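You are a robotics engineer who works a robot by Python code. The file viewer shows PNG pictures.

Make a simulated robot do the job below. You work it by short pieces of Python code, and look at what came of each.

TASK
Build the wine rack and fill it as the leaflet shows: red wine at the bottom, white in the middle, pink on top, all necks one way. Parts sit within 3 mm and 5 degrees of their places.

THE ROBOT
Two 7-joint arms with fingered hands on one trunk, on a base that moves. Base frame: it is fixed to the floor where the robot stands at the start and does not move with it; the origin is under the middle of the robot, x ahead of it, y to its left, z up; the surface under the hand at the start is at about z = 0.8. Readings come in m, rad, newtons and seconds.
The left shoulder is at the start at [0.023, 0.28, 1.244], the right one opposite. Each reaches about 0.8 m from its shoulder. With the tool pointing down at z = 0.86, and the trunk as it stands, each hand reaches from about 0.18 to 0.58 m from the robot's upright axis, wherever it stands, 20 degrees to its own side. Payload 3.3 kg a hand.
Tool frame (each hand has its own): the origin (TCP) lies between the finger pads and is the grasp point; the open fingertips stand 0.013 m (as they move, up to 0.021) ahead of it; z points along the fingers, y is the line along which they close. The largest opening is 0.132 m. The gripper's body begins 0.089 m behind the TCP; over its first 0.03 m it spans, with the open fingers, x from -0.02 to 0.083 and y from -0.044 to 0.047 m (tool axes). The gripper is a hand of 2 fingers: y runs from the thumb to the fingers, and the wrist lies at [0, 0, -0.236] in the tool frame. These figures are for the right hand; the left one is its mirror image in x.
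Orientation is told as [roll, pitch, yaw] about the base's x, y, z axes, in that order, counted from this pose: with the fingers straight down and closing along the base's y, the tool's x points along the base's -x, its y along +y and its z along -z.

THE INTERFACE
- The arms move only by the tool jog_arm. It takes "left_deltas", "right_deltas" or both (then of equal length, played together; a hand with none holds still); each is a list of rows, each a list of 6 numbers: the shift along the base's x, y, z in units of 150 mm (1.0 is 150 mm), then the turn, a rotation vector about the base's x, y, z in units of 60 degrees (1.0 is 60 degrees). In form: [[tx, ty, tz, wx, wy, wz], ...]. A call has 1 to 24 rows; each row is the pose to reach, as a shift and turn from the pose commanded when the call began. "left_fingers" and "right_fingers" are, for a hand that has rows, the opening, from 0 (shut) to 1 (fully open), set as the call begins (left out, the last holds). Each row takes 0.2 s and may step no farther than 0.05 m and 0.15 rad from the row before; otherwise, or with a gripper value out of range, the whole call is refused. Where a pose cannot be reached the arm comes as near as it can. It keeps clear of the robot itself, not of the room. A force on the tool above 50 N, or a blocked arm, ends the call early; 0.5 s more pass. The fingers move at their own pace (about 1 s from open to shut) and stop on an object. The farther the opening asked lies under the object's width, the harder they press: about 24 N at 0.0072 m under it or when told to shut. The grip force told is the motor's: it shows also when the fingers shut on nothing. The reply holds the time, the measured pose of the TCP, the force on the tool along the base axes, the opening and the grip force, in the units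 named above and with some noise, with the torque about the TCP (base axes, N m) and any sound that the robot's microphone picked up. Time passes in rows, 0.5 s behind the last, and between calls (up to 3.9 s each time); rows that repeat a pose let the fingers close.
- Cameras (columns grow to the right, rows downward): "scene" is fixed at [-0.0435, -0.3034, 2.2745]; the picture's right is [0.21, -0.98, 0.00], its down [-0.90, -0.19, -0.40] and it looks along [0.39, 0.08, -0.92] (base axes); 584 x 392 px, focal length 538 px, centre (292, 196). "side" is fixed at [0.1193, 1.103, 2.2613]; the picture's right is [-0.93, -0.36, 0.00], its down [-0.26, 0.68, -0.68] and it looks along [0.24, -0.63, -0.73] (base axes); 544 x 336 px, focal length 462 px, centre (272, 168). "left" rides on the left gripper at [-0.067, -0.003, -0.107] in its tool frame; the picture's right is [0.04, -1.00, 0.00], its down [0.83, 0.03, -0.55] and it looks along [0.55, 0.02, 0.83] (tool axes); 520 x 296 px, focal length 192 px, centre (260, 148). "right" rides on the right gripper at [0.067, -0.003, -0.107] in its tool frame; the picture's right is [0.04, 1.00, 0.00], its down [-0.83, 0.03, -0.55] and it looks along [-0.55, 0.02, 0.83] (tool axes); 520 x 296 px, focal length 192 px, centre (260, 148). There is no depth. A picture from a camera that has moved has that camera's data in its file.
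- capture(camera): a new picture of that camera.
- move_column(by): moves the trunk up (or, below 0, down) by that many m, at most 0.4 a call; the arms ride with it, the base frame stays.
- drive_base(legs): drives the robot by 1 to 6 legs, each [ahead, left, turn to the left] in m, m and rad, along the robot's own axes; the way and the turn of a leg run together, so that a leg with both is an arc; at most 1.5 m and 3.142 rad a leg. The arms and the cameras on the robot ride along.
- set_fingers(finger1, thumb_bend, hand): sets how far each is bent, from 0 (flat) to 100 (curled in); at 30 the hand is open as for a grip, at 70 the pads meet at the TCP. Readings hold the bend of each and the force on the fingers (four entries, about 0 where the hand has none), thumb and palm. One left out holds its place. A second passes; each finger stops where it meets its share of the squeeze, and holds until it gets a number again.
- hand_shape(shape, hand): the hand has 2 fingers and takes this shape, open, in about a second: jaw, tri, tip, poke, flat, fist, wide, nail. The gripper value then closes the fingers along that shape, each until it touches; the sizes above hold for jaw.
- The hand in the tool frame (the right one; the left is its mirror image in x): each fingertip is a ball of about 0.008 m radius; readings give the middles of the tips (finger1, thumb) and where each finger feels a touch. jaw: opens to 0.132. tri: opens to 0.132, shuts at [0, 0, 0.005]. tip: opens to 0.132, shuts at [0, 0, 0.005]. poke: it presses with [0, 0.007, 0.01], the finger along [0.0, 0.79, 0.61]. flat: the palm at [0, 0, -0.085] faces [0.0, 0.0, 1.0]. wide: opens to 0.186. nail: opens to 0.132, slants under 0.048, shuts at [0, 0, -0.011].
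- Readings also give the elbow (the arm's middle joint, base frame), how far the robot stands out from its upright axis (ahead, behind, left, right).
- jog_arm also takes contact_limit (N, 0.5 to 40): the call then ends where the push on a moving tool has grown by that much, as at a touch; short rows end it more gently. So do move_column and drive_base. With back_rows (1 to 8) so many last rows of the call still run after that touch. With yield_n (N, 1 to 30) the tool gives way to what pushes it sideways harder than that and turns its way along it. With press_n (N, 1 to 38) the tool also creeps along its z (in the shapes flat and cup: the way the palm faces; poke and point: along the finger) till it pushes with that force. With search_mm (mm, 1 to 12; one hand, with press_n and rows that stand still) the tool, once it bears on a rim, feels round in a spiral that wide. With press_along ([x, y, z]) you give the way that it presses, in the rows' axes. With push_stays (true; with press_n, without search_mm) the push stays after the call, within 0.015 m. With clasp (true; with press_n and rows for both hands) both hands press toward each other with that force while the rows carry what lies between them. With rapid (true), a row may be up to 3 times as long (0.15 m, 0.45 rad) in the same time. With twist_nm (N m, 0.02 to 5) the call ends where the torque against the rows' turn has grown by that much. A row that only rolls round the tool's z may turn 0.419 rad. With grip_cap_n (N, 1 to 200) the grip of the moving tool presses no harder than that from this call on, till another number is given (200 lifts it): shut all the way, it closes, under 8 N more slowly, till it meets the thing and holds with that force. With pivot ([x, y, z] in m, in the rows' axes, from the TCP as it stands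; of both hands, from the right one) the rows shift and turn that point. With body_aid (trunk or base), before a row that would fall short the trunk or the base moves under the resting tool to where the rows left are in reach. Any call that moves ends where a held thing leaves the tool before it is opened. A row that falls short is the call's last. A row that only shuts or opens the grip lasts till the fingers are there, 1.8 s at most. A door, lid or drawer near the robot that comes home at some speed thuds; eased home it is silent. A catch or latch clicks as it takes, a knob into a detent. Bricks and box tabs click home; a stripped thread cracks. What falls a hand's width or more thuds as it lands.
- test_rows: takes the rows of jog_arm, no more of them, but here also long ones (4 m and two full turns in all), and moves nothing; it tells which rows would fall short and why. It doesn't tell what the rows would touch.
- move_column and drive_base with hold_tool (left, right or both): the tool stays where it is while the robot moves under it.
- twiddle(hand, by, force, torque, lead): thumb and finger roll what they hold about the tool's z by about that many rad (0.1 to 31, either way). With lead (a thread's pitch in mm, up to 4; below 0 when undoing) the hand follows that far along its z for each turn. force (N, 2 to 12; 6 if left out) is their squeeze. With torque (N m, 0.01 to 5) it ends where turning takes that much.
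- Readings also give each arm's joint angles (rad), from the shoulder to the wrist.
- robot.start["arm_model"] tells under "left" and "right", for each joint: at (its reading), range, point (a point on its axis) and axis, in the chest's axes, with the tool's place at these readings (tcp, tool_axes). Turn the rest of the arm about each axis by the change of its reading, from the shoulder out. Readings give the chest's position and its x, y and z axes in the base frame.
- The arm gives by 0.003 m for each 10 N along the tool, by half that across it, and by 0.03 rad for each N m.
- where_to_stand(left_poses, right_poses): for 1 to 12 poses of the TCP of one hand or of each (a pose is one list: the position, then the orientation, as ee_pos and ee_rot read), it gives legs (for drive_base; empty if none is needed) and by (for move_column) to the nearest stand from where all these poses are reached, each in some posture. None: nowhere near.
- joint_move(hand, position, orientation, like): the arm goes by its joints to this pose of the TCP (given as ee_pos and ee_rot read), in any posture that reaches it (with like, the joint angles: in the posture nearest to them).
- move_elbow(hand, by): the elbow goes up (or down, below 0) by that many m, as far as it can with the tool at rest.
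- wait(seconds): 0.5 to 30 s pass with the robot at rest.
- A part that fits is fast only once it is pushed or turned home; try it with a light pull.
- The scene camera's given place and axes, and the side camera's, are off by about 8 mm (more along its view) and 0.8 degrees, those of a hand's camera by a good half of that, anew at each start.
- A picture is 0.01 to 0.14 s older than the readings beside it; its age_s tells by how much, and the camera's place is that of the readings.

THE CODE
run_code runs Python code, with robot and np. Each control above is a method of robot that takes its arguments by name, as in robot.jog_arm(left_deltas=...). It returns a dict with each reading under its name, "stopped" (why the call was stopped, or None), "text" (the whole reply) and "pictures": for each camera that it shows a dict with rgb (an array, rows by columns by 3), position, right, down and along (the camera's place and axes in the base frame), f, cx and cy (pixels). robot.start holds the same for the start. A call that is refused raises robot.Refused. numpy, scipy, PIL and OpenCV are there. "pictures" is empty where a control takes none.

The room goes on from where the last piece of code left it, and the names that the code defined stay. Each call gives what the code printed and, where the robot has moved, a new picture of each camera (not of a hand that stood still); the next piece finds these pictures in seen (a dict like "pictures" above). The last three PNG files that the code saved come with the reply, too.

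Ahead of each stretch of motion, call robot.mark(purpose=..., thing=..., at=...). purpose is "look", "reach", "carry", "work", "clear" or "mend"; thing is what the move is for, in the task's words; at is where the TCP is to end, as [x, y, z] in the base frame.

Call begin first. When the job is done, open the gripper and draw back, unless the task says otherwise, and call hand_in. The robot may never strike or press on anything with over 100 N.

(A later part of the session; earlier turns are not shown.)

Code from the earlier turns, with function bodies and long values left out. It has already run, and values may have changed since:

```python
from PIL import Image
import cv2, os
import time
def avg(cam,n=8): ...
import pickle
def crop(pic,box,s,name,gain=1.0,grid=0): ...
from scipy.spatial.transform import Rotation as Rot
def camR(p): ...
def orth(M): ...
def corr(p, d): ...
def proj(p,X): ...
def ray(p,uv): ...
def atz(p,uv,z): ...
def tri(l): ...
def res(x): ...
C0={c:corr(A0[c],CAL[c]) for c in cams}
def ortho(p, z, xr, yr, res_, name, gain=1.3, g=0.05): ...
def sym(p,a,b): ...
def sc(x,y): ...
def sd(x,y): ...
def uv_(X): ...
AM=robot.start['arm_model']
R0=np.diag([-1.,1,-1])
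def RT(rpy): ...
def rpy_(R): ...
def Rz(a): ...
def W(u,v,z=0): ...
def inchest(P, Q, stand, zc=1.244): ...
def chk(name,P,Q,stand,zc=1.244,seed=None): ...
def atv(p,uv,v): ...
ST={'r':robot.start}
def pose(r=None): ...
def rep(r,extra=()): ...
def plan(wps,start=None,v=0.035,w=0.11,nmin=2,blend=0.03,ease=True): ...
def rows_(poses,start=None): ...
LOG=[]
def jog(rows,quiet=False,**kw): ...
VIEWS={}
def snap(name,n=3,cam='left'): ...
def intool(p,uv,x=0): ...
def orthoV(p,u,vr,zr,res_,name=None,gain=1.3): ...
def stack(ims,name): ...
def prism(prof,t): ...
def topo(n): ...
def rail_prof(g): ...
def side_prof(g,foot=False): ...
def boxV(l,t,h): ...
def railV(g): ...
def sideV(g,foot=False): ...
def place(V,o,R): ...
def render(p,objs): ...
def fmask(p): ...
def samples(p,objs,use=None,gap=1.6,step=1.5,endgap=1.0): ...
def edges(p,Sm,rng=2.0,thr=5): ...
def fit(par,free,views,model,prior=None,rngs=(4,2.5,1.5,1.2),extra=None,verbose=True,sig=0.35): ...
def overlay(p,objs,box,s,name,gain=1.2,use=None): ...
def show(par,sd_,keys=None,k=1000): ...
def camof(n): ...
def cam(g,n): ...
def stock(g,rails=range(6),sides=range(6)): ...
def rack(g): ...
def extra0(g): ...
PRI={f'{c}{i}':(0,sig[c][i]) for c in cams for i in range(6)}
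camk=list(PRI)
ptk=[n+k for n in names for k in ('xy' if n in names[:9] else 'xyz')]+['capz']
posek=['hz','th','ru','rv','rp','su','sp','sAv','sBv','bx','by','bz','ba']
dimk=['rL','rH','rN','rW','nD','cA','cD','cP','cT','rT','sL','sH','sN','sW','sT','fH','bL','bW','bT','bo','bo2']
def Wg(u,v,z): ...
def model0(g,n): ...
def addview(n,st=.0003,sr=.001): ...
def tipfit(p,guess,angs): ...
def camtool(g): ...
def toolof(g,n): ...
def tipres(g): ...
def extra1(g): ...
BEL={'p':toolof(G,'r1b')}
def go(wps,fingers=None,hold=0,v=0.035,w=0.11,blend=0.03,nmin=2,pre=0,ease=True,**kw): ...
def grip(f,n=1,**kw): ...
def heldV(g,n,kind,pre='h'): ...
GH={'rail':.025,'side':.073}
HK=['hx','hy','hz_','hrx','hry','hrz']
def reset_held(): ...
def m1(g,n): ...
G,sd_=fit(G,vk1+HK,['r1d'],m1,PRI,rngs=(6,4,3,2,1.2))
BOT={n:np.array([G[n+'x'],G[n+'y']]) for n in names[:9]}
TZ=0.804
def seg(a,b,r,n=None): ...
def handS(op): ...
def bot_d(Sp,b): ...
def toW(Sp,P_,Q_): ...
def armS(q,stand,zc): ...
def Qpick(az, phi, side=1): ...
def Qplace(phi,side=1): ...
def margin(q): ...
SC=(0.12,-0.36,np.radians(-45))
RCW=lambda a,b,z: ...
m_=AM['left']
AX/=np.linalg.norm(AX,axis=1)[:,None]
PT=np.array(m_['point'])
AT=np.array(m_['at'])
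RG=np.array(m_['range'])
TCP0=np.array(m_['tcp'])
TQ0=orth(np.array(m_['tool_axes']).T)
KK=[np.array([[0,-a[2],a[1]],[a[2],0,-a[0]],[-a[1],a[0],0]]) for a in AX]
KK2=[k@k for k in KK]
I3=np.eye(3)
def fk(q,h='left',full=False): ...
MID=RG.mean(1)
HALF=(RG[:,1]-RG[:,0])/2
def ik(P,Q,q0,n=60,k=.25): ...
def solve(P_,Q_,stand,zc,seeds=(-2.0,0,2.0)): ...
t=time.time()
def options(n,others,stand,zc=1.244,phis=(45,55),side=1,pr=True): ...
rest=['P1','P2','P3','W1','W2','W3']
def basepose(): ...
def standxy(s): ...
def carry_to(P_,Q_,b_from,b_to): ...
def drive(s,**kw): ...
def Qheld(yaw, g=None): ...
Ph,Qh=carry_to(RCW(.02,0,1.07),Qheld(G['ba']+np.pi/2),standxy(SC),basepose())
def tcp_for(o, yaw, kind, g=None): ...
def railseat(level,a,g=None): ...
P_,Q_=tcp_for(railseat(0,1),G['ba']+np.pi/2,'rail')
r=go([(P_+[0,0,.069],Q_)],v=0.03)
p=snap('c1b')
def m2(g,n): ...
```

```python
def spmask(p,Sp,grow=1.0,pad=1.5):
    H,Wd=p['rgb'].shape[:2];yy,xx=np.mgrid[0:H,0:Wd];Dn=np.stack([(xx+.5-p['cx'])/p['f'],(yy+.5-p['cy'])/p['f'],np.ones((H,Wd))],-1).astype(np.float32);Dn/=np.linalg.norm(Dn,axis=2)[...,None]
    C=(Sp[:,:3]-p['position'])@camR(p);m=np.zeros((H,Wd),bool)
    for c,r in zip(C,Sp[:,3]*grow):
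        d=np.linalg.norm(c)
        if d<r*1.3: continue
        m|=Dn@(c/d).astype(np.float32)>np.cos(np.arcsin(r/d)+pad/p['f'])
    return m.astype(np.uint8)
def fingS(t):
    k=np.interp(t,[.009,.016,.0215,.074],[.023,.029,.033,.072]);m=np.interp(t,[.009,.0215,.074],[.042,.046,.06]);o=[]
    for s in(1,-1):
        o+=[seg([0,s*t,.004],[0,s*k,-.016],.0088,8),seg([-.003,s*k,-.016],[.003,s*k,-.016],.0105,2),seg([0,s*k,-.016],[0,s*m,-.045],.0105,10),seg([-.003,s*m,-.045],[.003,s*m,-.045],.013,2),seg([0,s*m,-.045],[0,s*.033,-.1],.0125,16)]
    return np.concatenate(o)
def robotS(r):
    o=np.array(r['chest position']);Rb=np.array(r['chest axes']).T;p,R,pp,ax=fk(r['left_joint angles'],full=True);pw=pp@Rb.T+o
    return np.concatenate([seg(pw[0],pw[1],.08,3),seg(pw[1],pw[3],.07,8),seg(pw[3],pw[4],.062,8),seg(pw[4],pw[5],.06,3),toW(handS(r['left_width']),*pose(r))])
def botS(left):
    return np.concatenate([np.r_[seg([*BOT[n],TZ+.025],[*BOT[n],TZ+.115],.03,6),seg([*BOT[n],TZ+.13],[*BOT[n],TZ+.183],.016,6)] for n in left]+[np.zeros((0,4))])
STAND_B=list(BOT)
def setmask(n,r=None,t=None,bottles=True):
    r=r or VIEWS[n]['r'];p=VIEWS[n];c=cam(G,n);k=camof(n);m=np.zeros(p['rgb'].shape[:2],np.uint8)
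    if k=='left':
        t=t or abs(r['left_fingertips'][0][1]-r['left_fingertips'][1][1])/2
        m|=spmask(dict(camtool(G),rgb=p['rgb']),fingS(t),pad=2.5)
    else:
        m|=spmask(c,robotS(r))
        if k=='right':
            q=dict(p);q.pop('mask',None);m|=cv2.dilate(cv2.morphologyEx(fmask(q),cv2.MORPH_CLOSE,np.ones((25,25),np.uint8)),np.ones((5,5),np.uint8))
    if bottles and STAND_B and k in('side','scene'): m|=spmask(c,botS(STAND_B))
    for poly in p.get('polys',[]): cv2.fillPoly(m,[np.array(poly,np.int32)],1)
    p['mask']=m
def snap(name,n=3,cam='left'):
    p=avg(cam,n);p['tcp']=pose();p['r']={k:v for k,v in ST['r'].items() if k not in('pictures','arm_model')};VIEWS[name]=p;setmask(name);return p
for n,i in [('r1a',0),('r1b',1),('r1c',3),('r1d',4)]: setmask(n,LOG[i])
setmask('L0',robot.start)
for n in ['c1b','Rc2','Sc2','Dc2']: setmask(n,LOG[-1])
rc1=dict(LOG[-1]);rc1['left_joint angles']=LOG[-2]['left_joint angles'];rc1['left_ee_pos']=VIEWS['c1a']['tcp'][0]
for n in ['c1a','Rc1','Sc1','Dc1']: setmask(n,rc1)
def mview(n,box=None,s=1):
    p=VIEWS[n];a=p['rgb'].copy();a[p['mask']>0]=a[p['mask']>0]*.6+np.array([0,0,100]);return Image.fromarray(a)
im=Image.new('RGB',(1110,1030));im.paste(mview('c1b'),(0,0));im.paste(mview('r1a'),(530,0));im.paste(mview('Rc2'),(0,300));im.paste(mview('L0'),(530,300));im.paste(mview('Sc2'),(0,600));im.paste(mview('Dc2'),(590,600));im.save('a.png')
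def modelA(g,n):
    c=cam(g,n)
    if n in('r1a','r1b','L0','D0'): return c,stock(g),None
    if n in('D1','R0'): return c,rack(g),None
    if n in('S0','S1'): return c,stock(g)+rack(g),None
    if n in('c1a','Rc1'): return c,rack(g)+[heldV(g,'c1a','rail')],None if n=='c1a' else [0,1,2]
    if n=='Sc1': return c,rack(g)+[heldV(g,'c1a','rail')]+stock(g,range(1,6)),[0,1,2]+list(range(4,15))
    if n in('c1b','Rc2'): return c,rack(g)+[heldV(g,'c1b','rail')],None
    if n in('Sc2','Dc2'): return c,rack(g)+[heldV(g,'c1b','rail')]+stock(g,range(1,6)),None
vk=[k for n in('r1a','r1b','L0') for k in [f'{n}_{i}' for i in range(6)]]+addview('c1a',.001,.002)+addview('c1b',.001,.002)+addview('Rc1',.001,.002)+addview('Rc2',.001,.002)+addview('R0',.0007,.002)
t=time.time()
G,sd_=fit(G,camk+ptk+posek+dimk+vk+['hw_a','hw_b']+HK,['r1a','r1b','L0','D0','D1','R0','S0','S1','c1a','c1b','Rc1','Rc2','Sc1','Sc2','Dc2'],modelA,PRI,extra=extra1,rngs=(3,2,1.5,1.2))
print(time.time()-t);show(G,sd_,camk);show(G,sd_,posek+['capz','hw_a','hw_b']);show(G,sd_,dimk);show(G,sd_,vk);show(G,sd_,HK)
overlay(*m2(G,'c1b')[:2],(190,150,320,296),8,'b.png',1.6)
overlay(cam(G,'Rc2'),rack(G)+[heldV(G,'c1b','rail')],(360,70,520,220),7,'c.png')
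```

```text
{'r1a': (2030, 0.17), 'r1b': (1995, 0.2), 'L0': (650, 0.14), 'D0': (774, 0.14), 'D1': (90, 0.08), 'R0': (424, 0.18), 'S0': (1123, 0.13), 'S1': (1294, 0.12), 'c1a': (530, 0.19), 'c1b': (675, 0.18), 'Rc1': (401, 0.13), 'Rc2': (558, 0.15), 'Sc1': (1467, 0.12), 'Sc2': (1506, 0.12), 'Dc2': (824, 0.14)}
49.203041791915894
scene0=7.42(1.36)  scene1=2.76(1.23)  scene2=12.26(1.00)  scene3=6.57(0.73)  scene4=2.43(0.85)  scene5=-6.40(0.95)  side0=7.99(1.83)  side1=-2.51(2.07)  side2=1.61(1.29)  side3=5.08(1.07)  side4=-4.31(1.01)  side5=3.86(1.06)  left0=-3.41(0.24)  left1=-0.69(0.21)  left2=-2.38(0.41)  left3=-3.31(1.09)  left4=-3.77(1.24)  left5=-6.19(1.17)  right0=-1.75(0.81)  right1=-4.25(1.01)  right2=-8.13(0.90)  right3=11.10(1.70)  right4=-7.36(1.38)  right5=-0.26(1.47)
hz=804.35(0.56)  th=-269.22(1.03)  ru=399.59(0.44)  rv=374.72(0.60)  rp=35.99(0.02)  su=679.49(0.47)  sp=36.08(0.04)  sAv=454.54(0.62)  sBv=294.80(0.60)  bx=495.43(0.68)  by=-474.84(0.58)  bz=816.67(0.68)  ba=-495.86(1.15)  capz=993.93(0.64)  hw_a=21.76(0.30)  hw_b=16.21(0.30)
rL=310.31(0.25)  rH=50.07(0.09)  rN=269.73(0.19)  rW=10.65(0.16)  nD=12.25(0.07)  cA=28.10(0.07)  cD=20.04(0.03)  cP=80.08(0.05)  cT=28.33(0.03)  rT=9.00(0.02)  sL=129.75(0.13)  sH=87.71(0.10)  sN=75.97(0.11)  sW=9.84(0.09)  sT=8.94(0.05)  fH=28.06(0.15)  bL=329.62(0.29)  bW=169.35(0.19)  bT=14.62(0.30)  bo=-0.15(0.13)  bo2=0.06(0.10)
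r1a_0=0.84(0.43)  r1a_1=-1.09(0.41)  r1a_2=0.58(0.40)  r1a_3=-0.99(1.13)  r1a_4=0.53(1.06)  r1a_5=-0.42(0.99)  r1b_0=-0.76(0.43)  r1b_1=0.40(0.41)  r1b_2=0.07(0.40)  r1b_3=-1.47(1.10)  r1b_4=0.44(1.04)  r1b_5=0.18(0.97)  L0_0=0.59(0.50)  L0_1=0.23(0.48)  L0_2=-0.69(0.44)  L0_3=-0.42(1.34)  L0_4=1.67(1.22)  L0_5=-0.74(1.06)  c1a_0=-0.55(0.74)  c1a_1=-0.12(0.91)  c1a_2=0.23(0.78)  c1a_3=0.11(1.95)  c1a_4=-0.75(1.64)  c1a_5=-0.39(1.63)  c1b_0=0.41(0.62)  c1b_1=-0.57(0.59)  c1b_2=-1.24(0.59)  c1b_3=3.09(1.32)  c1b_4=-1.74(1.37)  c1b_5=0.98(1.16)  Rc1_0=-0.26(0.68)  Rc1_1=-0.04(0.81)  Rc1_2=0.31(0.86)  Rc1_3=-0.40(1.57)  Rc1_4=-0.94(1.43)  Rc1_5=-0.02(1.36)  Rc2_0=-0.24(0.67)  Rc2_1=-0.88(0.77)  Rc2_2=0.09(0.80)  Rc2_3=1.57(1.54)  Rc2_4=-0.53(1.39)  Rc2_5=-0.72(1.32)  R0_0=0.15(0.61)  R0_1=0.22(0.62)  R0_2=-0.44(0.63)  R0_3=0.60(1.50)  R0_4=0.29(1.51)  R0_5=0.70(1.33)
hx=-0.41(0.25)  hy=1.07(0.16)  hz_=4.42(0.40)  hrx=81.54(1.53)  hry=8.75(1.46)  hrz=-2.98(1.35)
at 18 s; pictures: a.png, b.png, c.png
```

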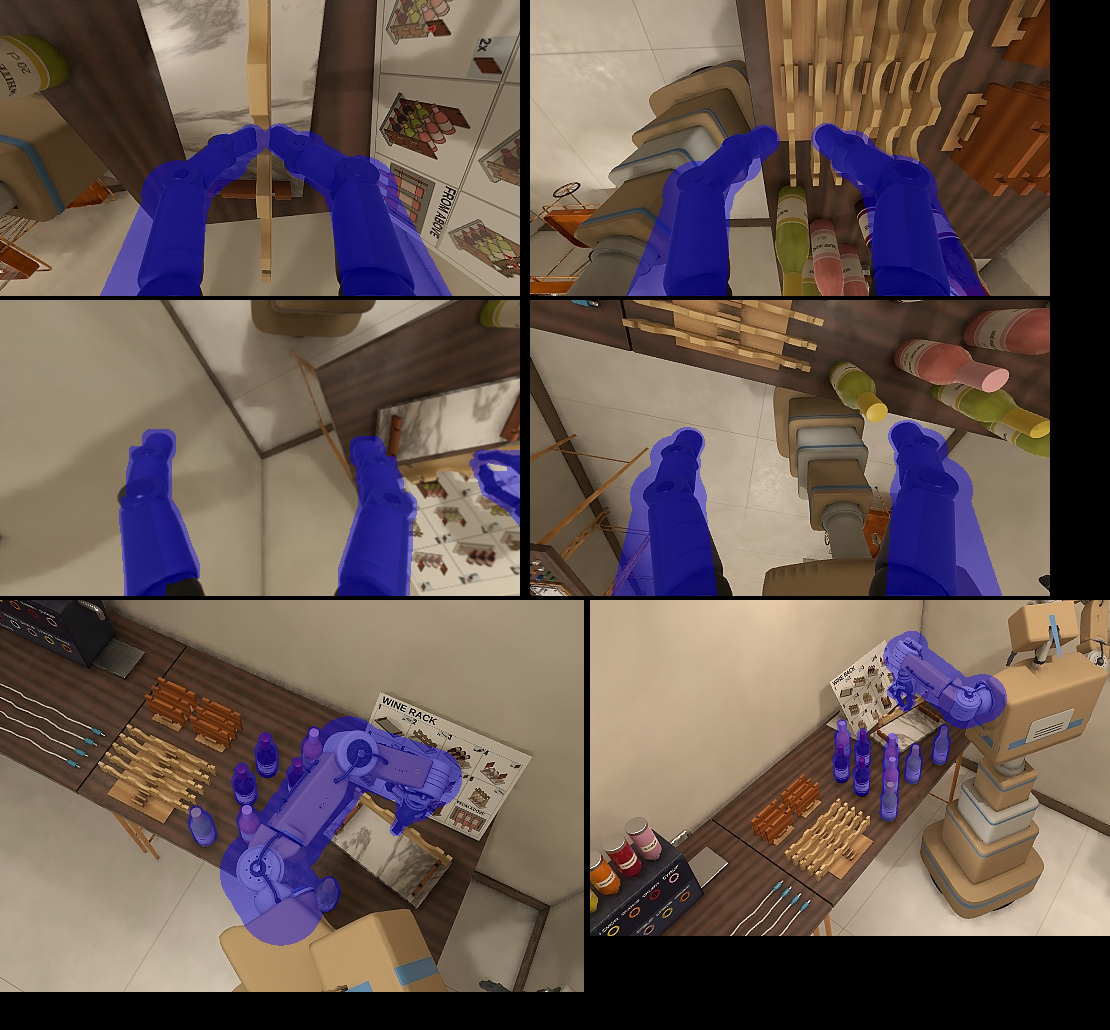

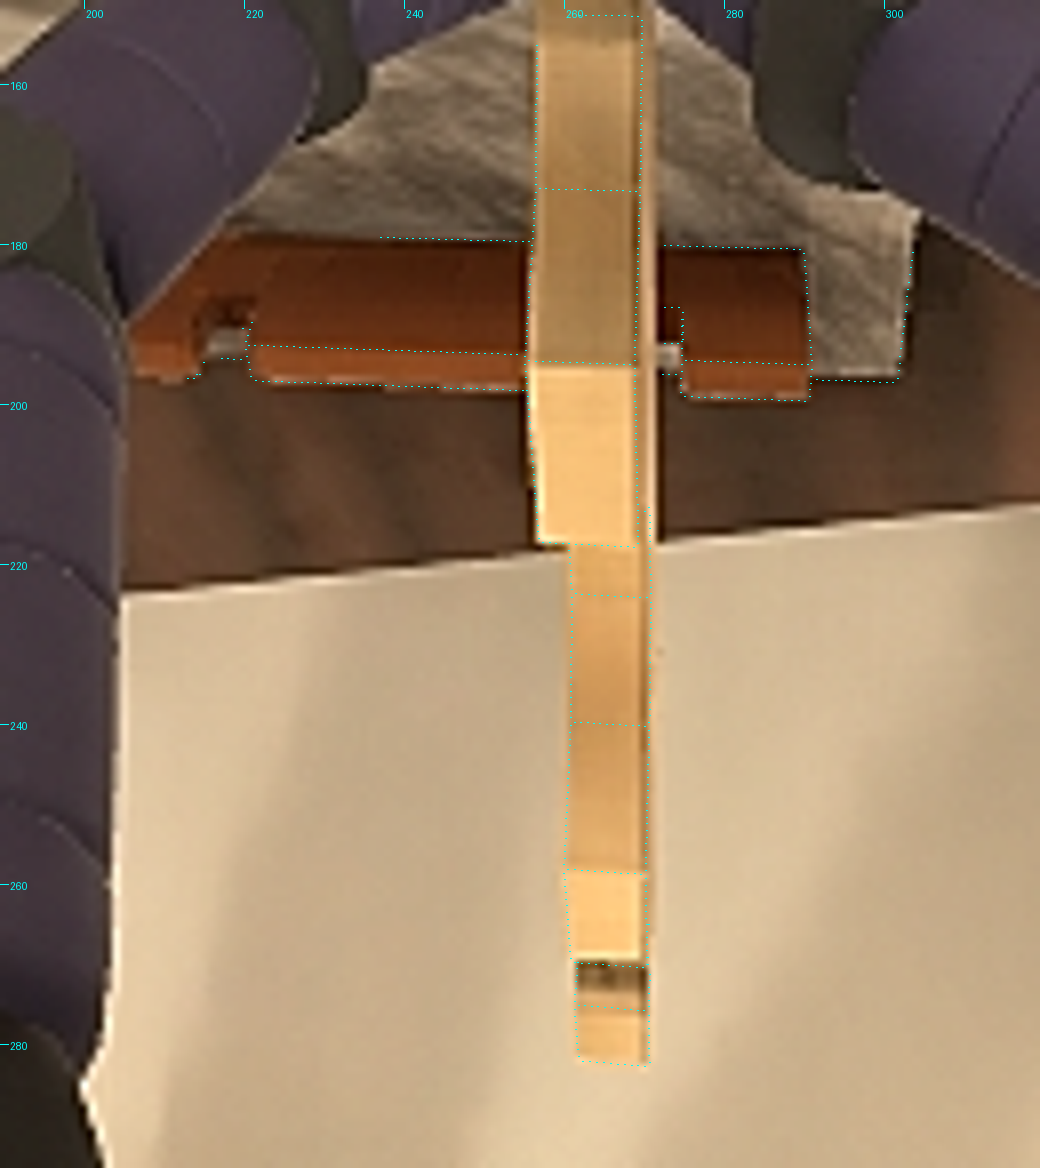

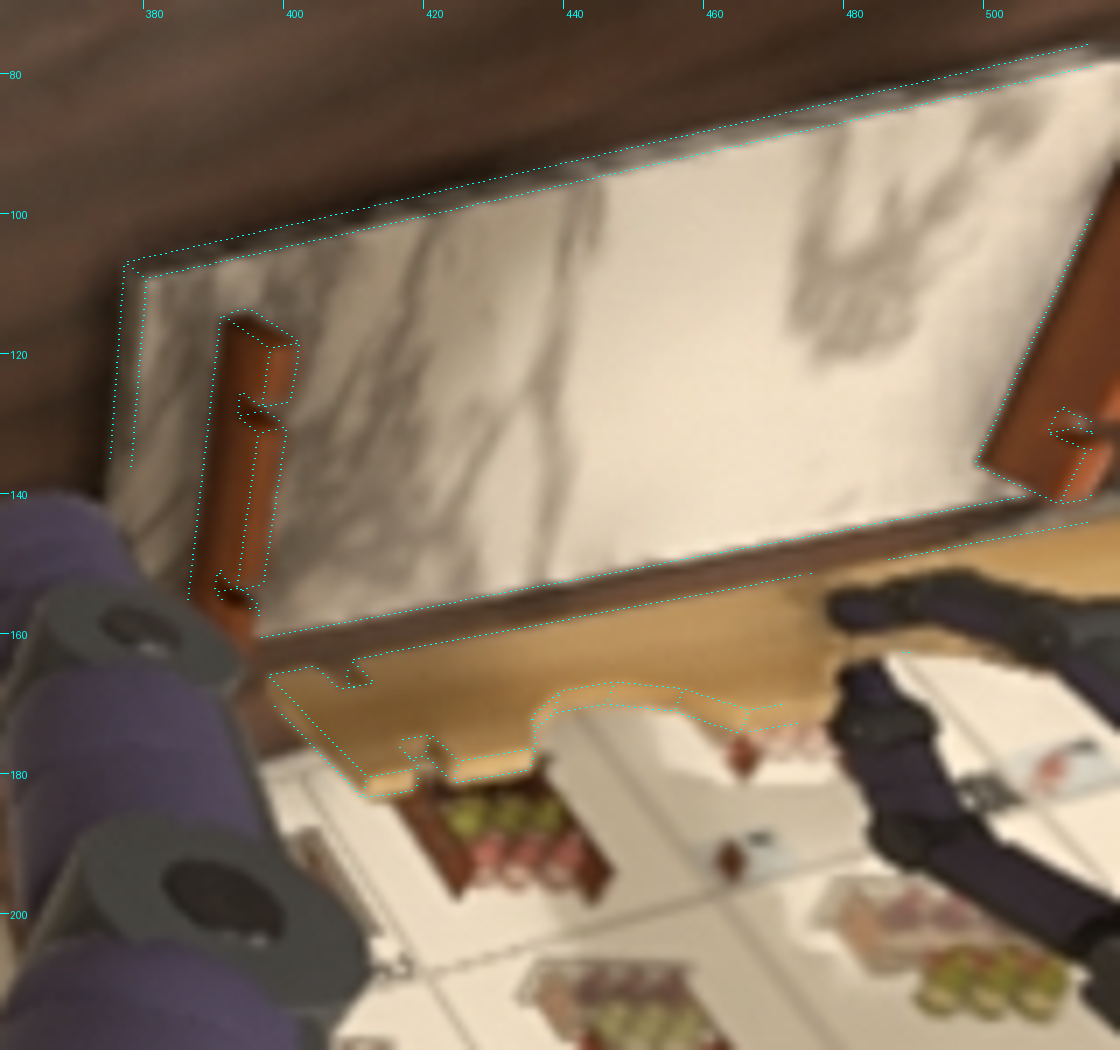

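```python
G.update(rL=.310,rH=.050,rN=.270,rW=.0103,nD=.0122,cA=.028,cD=.020,cP=.080,cT=.0283,rT=.009,sL=.130,sH=.0879,sN=.076,sW=.0101,sT=.009,fH=.028,bL=.330,bW=.1696,bT=.0145,bo=0,bo2=0,rp=.036,sp=.036)
G,sd_=fit(G,camk+ptk+[k for k in posek if k not in('rp','sp')]+vk+['hw_a','hw_b']+HK,['r1a','r1b','L0','D0','D1','R0','S0','S1','c1a','c1b','Rc1','Rc2','Sc1','Sc2','Dc2'],modelA,PRI,extra=extra1,rngs=(1.5,1.2))
show(G,sd_,camk);show(G,sd_,posek);show(G,sd_,HK)
pickle.dump((G,PRI,VIEWS),open('state.pkl','wb'))
def heldpose(g,n,kind):
    P_,Q_=toolof(g,n);R=Q_@Rot.from_rotvec([g['hrx'],g['hry'],g['hrz']]).as_matrix()@R0
    return P_+Q_@[g['hx'],g['hy'],g['hz_']]-R@[0,0,GH[kind]],R
def offs(g,n,kind,seat,yaw):
    o,R=heldpose(g,n,kind);Rr=Rz(g['ba']);h=g['rN']/2 if kind=='rail' else g['sN']/2;Ry=Rz(yaw)
    e=[Rr.T@((o+R@[s*h,0,0])-(seat+Ry@[s*h,0,0]))*1000 for s in(1,-1)]
    print('ends off (a,b,z mm):',np.round(e[0],2),np.round(e[1],2),'roll,pitch,yaw mrad',np.round(Rot.from_matrix(Ry.T@R).as_rotvec()*1000,1));return np.array(e)
YR=G['ba']+np.pi/2
offs(G,'c1b','rail',railseat(0,1),YR)
BEL['p']=toolof(G,'c1b')
P_,Q_=tcp_for(railseat(0,1)+[0,0,.0244+.004],YR,'rail')
r=go([(P_,Q_)],v=0.012)
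PLACED=[]   # (kind, foot middle, yaw)
def placedV(g): return [place(railV(g) if k=='rail' else sideV(g),o,R) for k,o,R in PLACED]
def measure(n,kind,seat,yaw,others=('right','scene'),rngs=(3,2,1.5,1.2),rackfree=False):
    global G
    snap(n);vs=[n];ks=addview(n,.001,.0025)
    for c in others:
        m={'right':'R','scene':'S','side':'D'}[c]+n;snap(m,cam=c);vs.append(m)
        if c=='right': ks+=addview(m,.001,.002)
        else: ks+=addview(m,.0002,.0001)
    def md(g,v): return cam(g,v),rack(g)+placedV(g)+[heldV(g,n,kind)],None
    pr=dict(PRI);pr.update({k:(G[k],s) for k,s in zip(HK,[.002,.001,.002,.05,.05,.03])})
    if rackfree: pr.update({k:(G[k],s) for k,s in zip(['bx','by','ba'],[.0005,.0005,.002])});ks+=['bx','by','ba']
    G,sd_=fit(G,ks+HK,vs,md,pr,rngs=rngs);show(G,sd_,HK+ks[:6]+['bx','by','ba']);measure.md=md
    BEL['p']=toolof(G,n);return offs(G,n,kind,seat,yaw)
e=measure('c1c','rail',railseat(0,1),YR)
overlay(*measure.md(G,'c1c')[:2],(190,150,320,296),8,'a.png',1.6)
overlay(*measure.md(G,'Rc1c')[:2],(360,70,520,220),7,'b.png')
```

```text
{'r1a': (2021, 0.18), 'r1b': (2000, 0.2), 'L0': (651, 0.15), 'D0': (776, 0.14), 'D1': (94, 0.08), 'R0': (417, 0.17), 'S0': (1125, 0.13), 'S1': (1303, 0.12), 'c1a': (537, 0.19), 'c1b': (674, 0.19), 'Rc1': (401, 0.13), 'Rc2': (560, 0.15), 'Sc1': (1470, 0.12), 'Sc2': (1504, 0.13), 'Dc2': (824, 0.14)}
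scene0=6.17(1.27)  scene1=2.75(1.15)  scene2=11.46(0.63)  scene3=6.60(0.67)  scene4=3.28(0.80)  scene5=-6.49(0.94)  side0=8.47(1.80)  side1=-3.72(2.06)  side2=1.08(0.92)  side3=4.48(1.07)  side4=-4.59(1.00)  side5=3.75(1.05)  left0=-3.50(0.24)  left1=-0.67(0.21)  left2=-2.36(0.41)  left3=-3.12(1.07)  left4=-3.21(1.22)  left5=-5.97(1.16)  right0=-2.18(0.73)  right1=-4.35(1.00)  right2=-8.22(0.88)  right3=10.78(1.66)  right4=-7.19(1.37)  right5=-0.33(1.46)
hz=804.44(0.53)  th=-269.21(1.03)  ru=399.60(0.44)  rv=374.71(0.59)  su=679.58(0.45)  sAv=454.52(0.61)  sBv=294.81(0.60)  bx=495.49(0.66)  by=-475.02(0.46)  bz=816.31(0.63)  ba=-495.69(1.14)
hx=-0.41(0.25)  hy=1.08(0.16)  hz_=4.36(0.38)  hrx=81.85(1.52)  hry=9.46(1.40)  hrz=-3.02(1.34)
ends off (a,b,z mm): [-2.36  0.27 69.97] [-1.63  0.27 70.93] roll,pitch,yaw mrad [-6.4  3.6  2.7]
t 19.5 stop None pos [ 0.531  -0.4939  0.8769] rot [ 4.8 -0.2 61.5] F [0.3, 0.1, -1.4] T [-0.01, 0.01, -0.01] w 0.007 grip 23.9 q [ 1.73  0.42 -2.18  1.32 -1.1   0.34 -0.37] base [0.0195, -0.3788, -0.787] chz 1.2453
  >> left joints allow a turn about the tool's z of: [2.793, -3.491]
{'c1c': (721, 0.19), 'Rc1c': (447, 0.15), 'Sc1c': (366, 0.1)}
hx=-0.52(0.08)  hy=1.03(0.03)  hz_=4.16(0.13)  hrx=76.15(1.56)  hry=6.83(1.14)  hrz=-0.73(0.34)  c1c_0=0.44(0.30)  c1c_1=0.01(0.27)  c1c_2=0.20(0.18)  c1c_3=2.26(0.98)  c1c_4=-0.35(1.38)  c1c_5=-0.38(0.73)
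ends off (a,b,z mm): [ 0.22  1.09 28.  ] [ 0.03  1.09 27.98] roll,pitch,yaw mrad [ 6.8 -0.  -0.7]
at 20 s; pictures: scene, left, side, a.png, b.png
```

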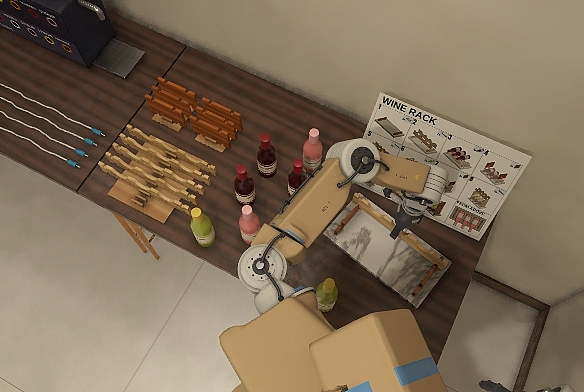

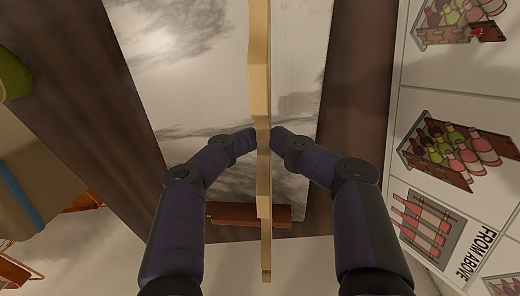

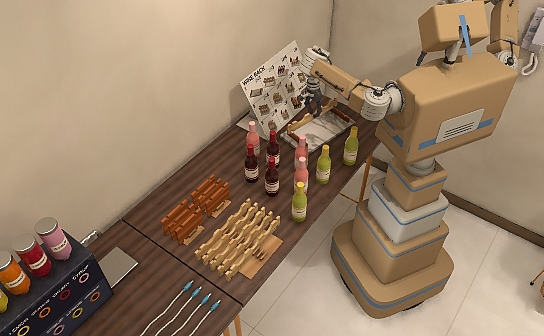

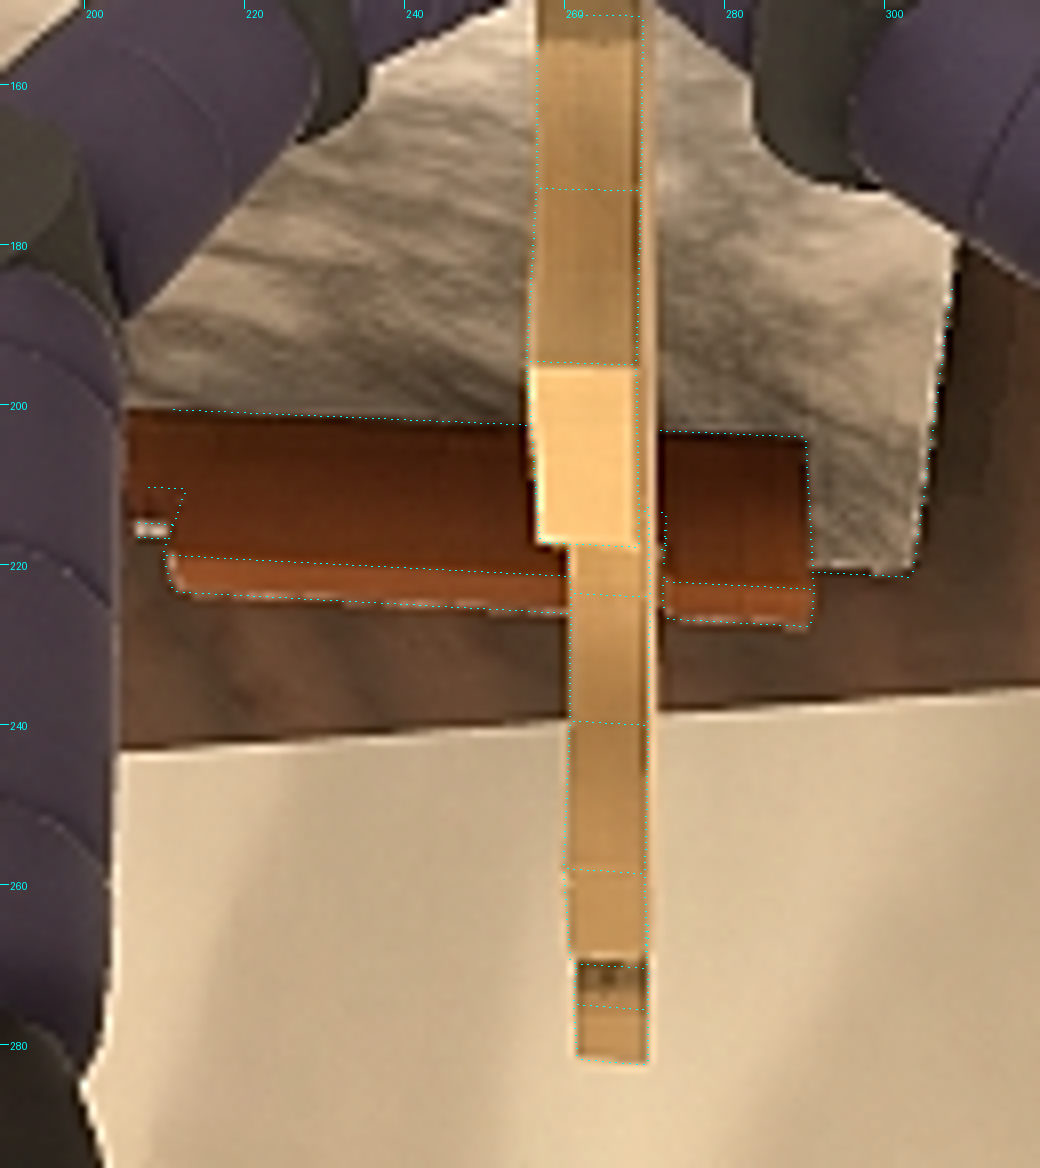

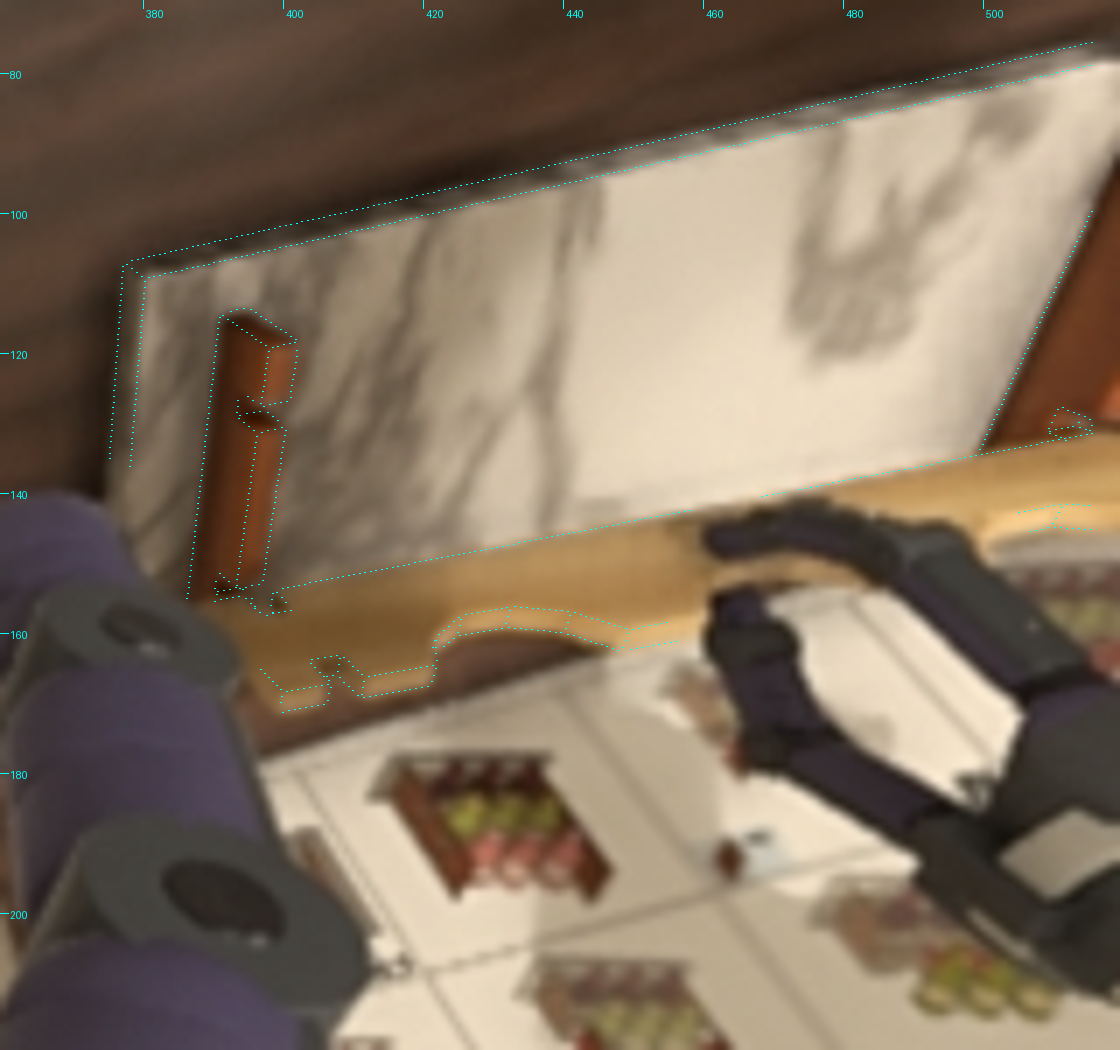

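```python
c,objs,_=measure.md(G,'c1c');V=objs[-1];n_=len(V)//2
for i,j in [(0,9),(n_,n_+9)]:
    u=proj(c,V[i]+np.linspace(0,1,300)[:,None]*(V[j]-V[i]));o=np.argsort(u[:,1]);print([round(float(np.interp(v,u[o,1],u[o,0])),2) for v in (40.5,100.5,190.5,210.5,232.5)])
for v in (40,100,190,210,232): print(v,VIEWS['c1c']['rgb'][v,264:276,0])
LF=snap('leaf1',n=10)
crop(LF,(385,165,505,285),9,'a.png',1.3,10)
crop(LF,(390,0,520,200),6,'b.png',1.3,10)
```

```text
[271.11, 271.5, 272.09, 272.22, 272.36]
[256.81, 259.34, 263.14, 263.98, 264.91]
40 [161 162 163 144 160 151 138 184 173 172 171 167]
100 [180 179 172 138 111 129 102 175 172 167 166 164]
190 [104 106 107 108 111  83 126 129  65  67  67  72]
210 [159 159 158 158 164 129 112 146  28  42  41  42]
232 [115 114 115 115 117 119  94 155  58  54  57  54]
at 20 s; pictures: a.png, b.png
```

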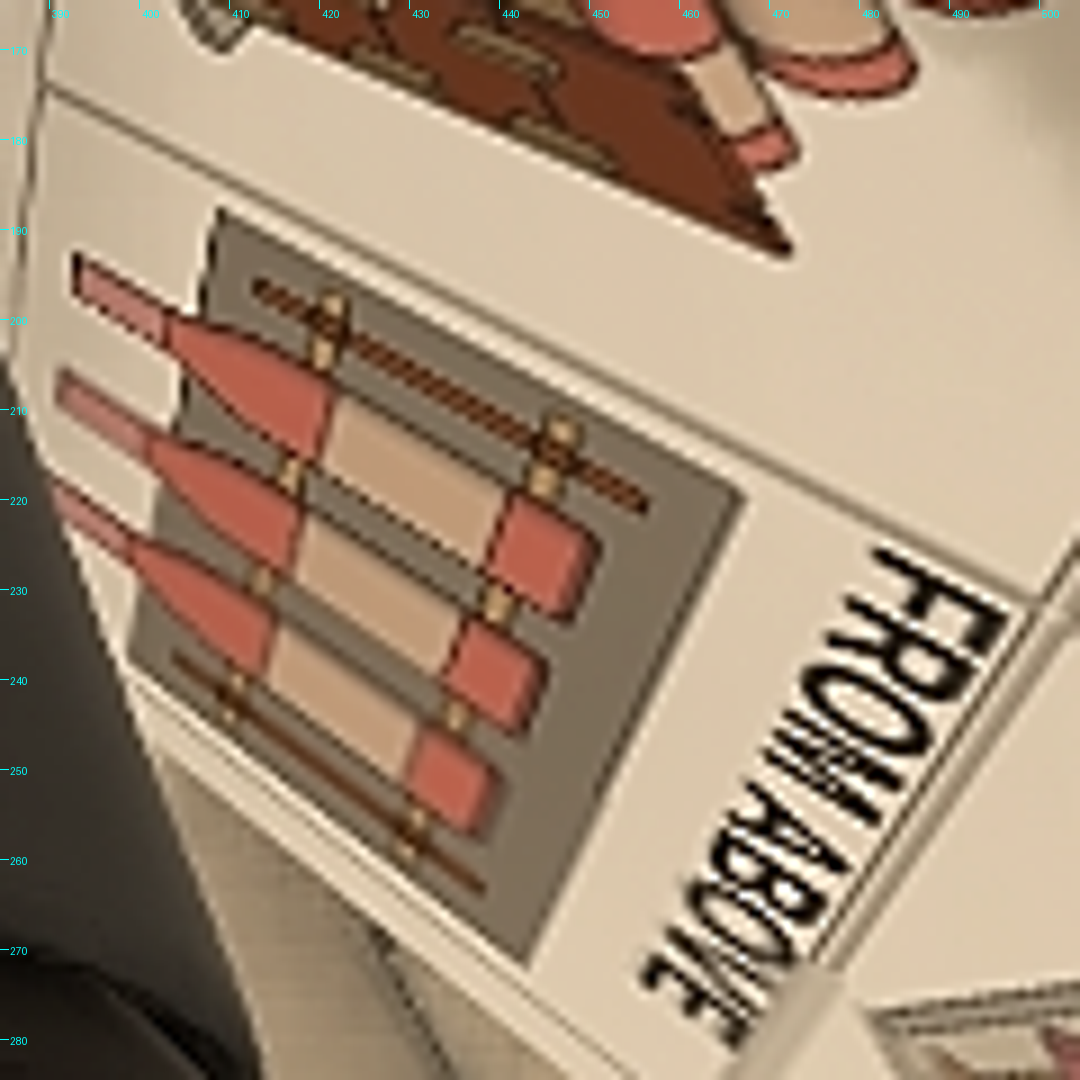

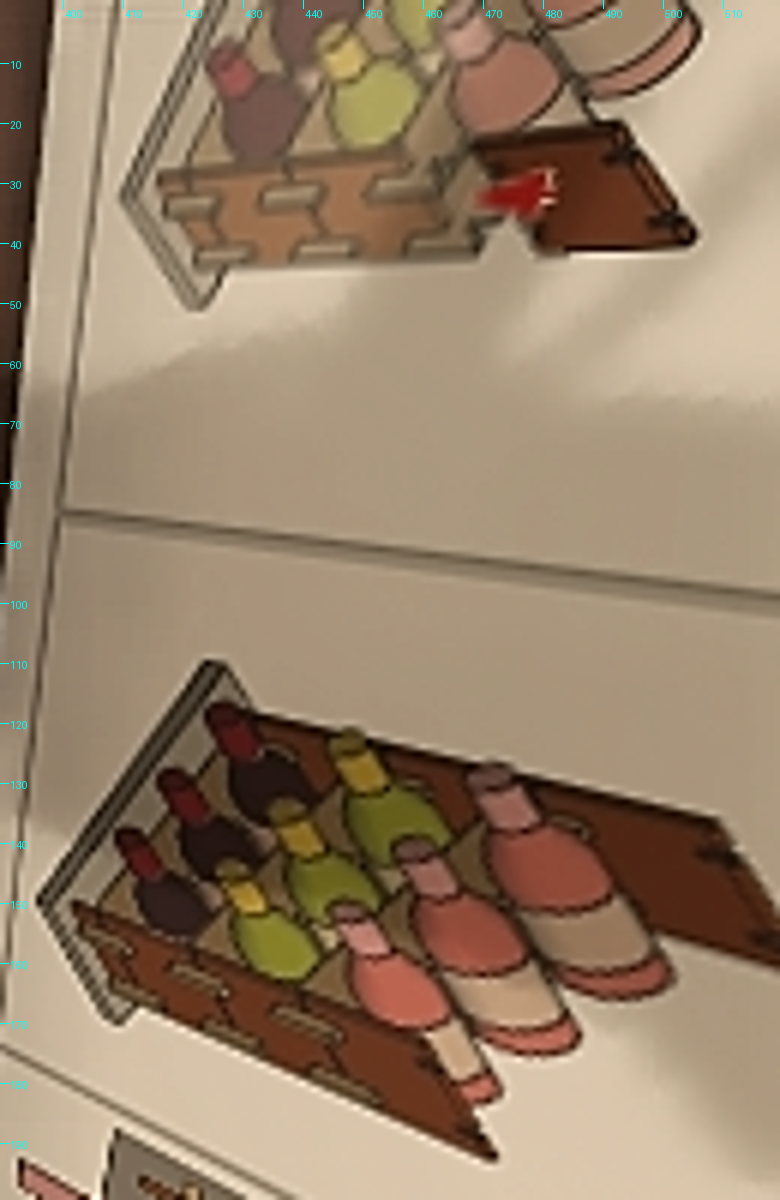

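```python
def insert(kind,seat,yaw,n,limit=4,bias=(0,0,0),over=.0012):
    P0,Q0=BEL['p'];P_,Q_=tcp_for(seat+Rz(G['ba'])@bias,yaw,kind)
    top=P_.copy();top[2]=P0[2]-.001
    ps=[(top,Q_),(top-[0,0,.001],Q_)];z=top[2]-.001;zt=P_[2]-over;k=int(np.ceil((z-zt)/.0035))
    ps+=[(np.r_[P_[:2],zz],Q_) for zz in np.linspace(z,zt,k+1)[1:]]
    r=jog(rows_(ps,BEL['p']),contact_limit=limit);BEL['p']=ps[-1] if not r['stopped'] else pose();print('z left %.1f mm'%((pose()[0][2]-P_[2])*1000));return r
r=insert('rail',railseat(0,1),YR,'c1c',bias=(0,.0002,0))
e=measure('c1d','rail',railseat(0,1),YR,rngs=(4,3,2,1.2))
overlay(*measure.md(G,'c1d')[:2],(190,150,320,296),8,'a.png',1.6)
```

```text
t 22.4 stop stopped in row 10 (left hand): the force on the tool changed by as much as was asked; the commanded pose now lies on the row's line, as far along as the tool got pos [ 0.5302 -0.4941  0.8502] rot [ 4.5 -0.7 61.5] F [-0.1, 1.1, -0.5] T [0.03, -0.01, 0.0] w 0.007 grip 23.8 q [ 1.66  0.39 -2.19  1.27 -1.06  0.3  -0.38] base [0.0195, -0.3788, -0.787] chz 1.2453
  >> left joints allow a turn about the tool's z of: [2.793, -3.665]
  >> stopped in row 10 (left hand): the force on the tool changed by as much as was asked; the commanded pose now lies on the row's line, as far along as the tool got
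z left 1.2 mm
{'c1d': (733, 0.19), 'Rc1d': (431, 0.16), 'Sc1d': (347, 0.11)}
hx=-0.71(0.08)  hy=1.07(0.03)  hz_=3.78(0.12)  hrx=73.11(1.55)  hry=8.54(1.06)  hrz=-0.76(0.35)  c1d_0=0.60(0.26)  c1d_1=-0.15(0.26)  c1d_2=-0.21(0.17)  c1d_3=2.52(0.96)  c1d_4=-0.89(1.36)  c1d_5=-0.64(0.68)
ends off (a,b,z mm): [0.36 0.15 1.58] [0.06 0.15 0.3 ] roll,pitch,yaw mrad [ 4.7 -4.8 -1.1]
at 22 s; pictures: scene, left, side, a.png
```

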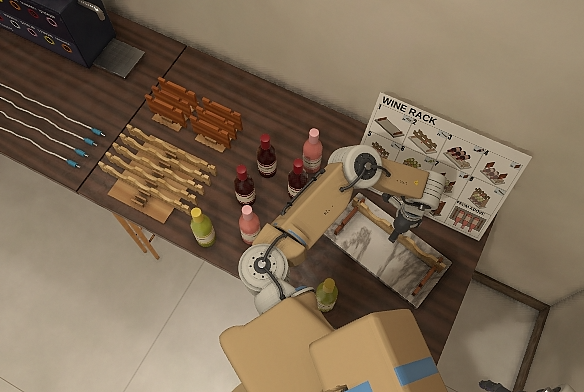

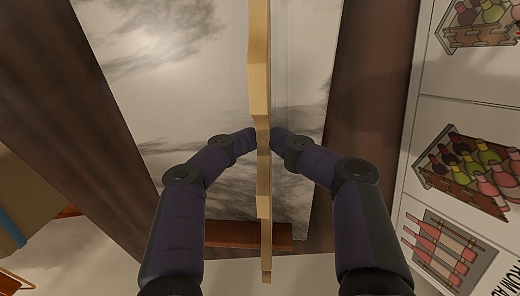

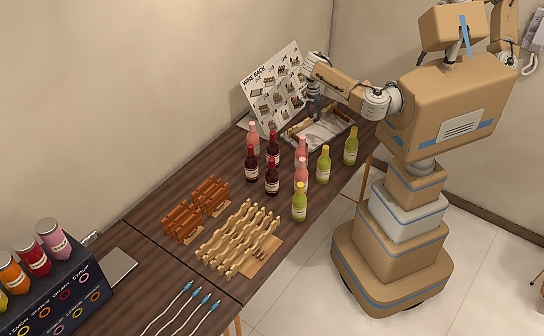

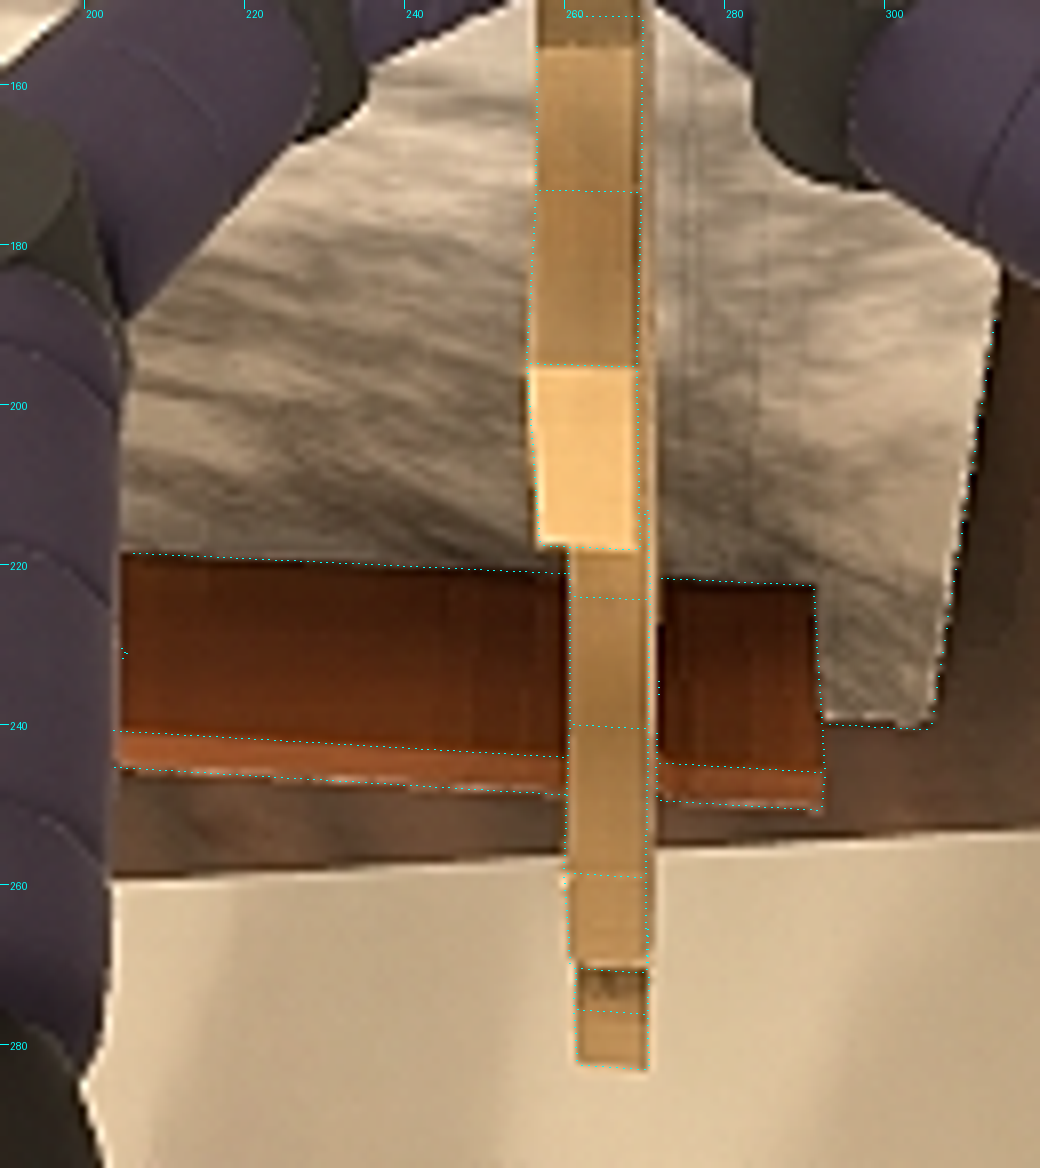

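```python
robot.mark(purpose='work',thing='first rail',at=(BEL['p'][0]-[0,0,.001]).tolist())
P_,Q_=BEL['p']
r=go([(P_-[0,0,.002],Q_)],nmin=2,ease=False,hold=0)
e=measure('c1e','rail',railseat(0,1),YR)
```

```text
t 22.9 stop None pos [ 0.5303 -0.4942  0.8499] rot [ 4.5 -0.6 61.5] F [-0.2, 2.1, 4.1] T [0.04, 0.04, 0.01] w 0.007 grip 24.1 q [ 1.66  0.39 -2.2   1.26 -1.06  0.3  -0.38] base [0.0195, -0.3788, -0.787] chz 1.2439
  >> left joints allow a turn about the tool's z of: [2.793, -3.665]
{'c1e': (763, 0.18), 'Rc1e': (435, 0.15), 'Sc1e': (353, 0.1)}
hx=-0.67(0.08)  hy=1.26(0.03)  hz_=3.59(0.12)  hrx=74.15(1.62)  hry=10.62(1.11)  hrz=-2.05(0.35)  c1e_0=0.66(0.26)  c1e_1=-0.05(0.26)  c1e_2=-0.20(0.17)  c1e_3=3.07(0.94)  c1e_4=-1.35(1.35)  c1e_5=-0.30(0.70)
ends off (a,b,z mm): [0.26 0.05 1.16] [0.21 0.05 0.38] roll,pitch,yaw mrad [ 3.3 -2.9 -0.2]
at 23 s; pictures: scene, side
```

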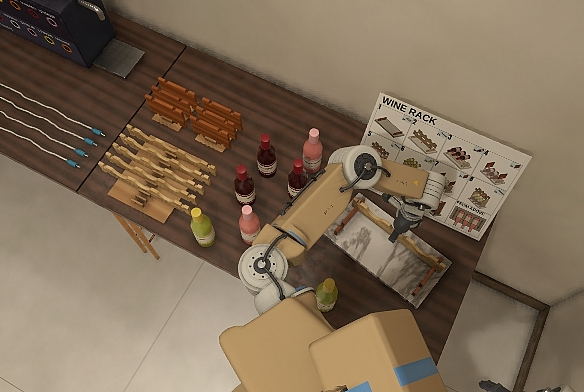

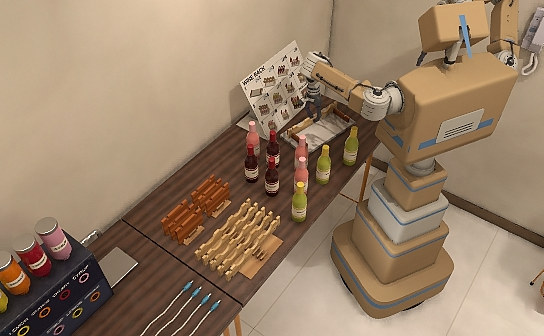

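```python
PLACED.append(('rail',railseat(0,1)+[0,0,.0004],Rz(YR)))
RAILS=[1,2,3,4,5];SIDES=list(range(6))
SA=(0.12,-0.13,np.radians(-45))
def railgrasp(i): return Wg(G['ru']+i*G['rp']-.0005,G['rv'],G['hz']+.031),RT([0,0,G['th']+np.pi/2])
def leave(hover,stand,zsafe,fingers,thing,tgt,name):
    robot.mark(purpose='clear',thing=name,at=(BEL['p'][0]+[0,0,.05]).tolist())
    r=grip(fingers)
    P_,Q_=BEL['p'];r=go([(P_+[0,0,.045],Q_)],v=0.018)
    return r
r=leave(None,None,None,0.125,None,None,'first rail')
p=snap('c1f');snap('Sc1f',cam='scene');snap('Rc1f',cam='right')
def checkpart(ns,idx):
    """fit the pose of placed parts in the given views"""
    global G
    ks=[];pr=dict(PRI)
    for n in ns: ks+=addview(n,*((.001,.0025) if camof(n) in('left','right') else (.0002,.0001)))
    pr=dict(PRI);pk=[]
    for i in idx:
        for j in range(6): G[f'p{i}_{j}']=0.;pr[f'p{i}_{j}']=(0,.002 if j<3 else .03);pk.append(f'p{i}_{j}')
    def pl(g,i):
        k,o,R=PLACED[i]
        if i in idx: o=o+Rz(g['ba'])@[g[f'p{i}_{j}'] for j in range(3)];R=R@Rot.from_rotvec([g[f'p{i}_{j}'] for j in range(3,6)]).as_matrix()
        return k,o,R
    def md(g,v): return cam(g,v),rack(g)+[place(railV(g) if k=='rail' else sideV(g),o,R) for k,o,R in [pl(g,i) for i in range(len(PLACED))]],None
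    G,sd_=fit(G,ks+pk,ns,md,pr,rngs=(3,2,1.5,1.2));checkpart.md=md
    for i in idx: show(G,sd_,[f'p{i}_{j}' for j in range(6)])
    return [pl(G,i) for i in idx]
checkpart(['c1f','Sc1f','Rc1f'],[0])
overlay(*checkpart.md(G,'c1f')[:2],(120,0,420,296),4,'a.png',1.3)
```

```text
t 25.3 stop None pos [ 0.5325 -0.494   0.8483] rot [ 4.5 -0.7 61.5] F [-0.1, 0.0, 0.5] T [0.02, 0.0, 0.02] w 0.0146 grip 0.1 q [ 1.66  0.4  -2.2   1.27 -1.05  0.3  -0.38] base [0.0195, -0.3788, -0.787] chz 1.2438
  >> left joints allow a turn about the tool's z of: [2.793, -3.665]
t 26.8 stop None pos [ 0.53   -0.4965  0.8914] rot [ 4.4 -0.7 61.6] F [-0.8, -0.3, -0.6] T [0.01, 0.02, 0.02] w 0.0146 grip 0.0 q [ 1.76  0.43 -2.16  1.34 -1.13  0.34 -0.36] base [0.0195, -0.3788, -0.787] chz 1.2438
  >> left joints allow a turn about the tool's z of: [2.793, -3.491]
{'c1f': (644, 0.17), 'Sc1f': (388, 0.1), 'Rc1f': (481, 0.17)}
p0_0=0.54(0.13)  p0_1=-0.11(0.17)  p0_2=-0.18(0.20)  p0_3=-8.44(3.00)  p0_4=0.97(1.69)  p0_5=0.71(0.77)
at 27 s; pictures: scene, left, side, a.png
```

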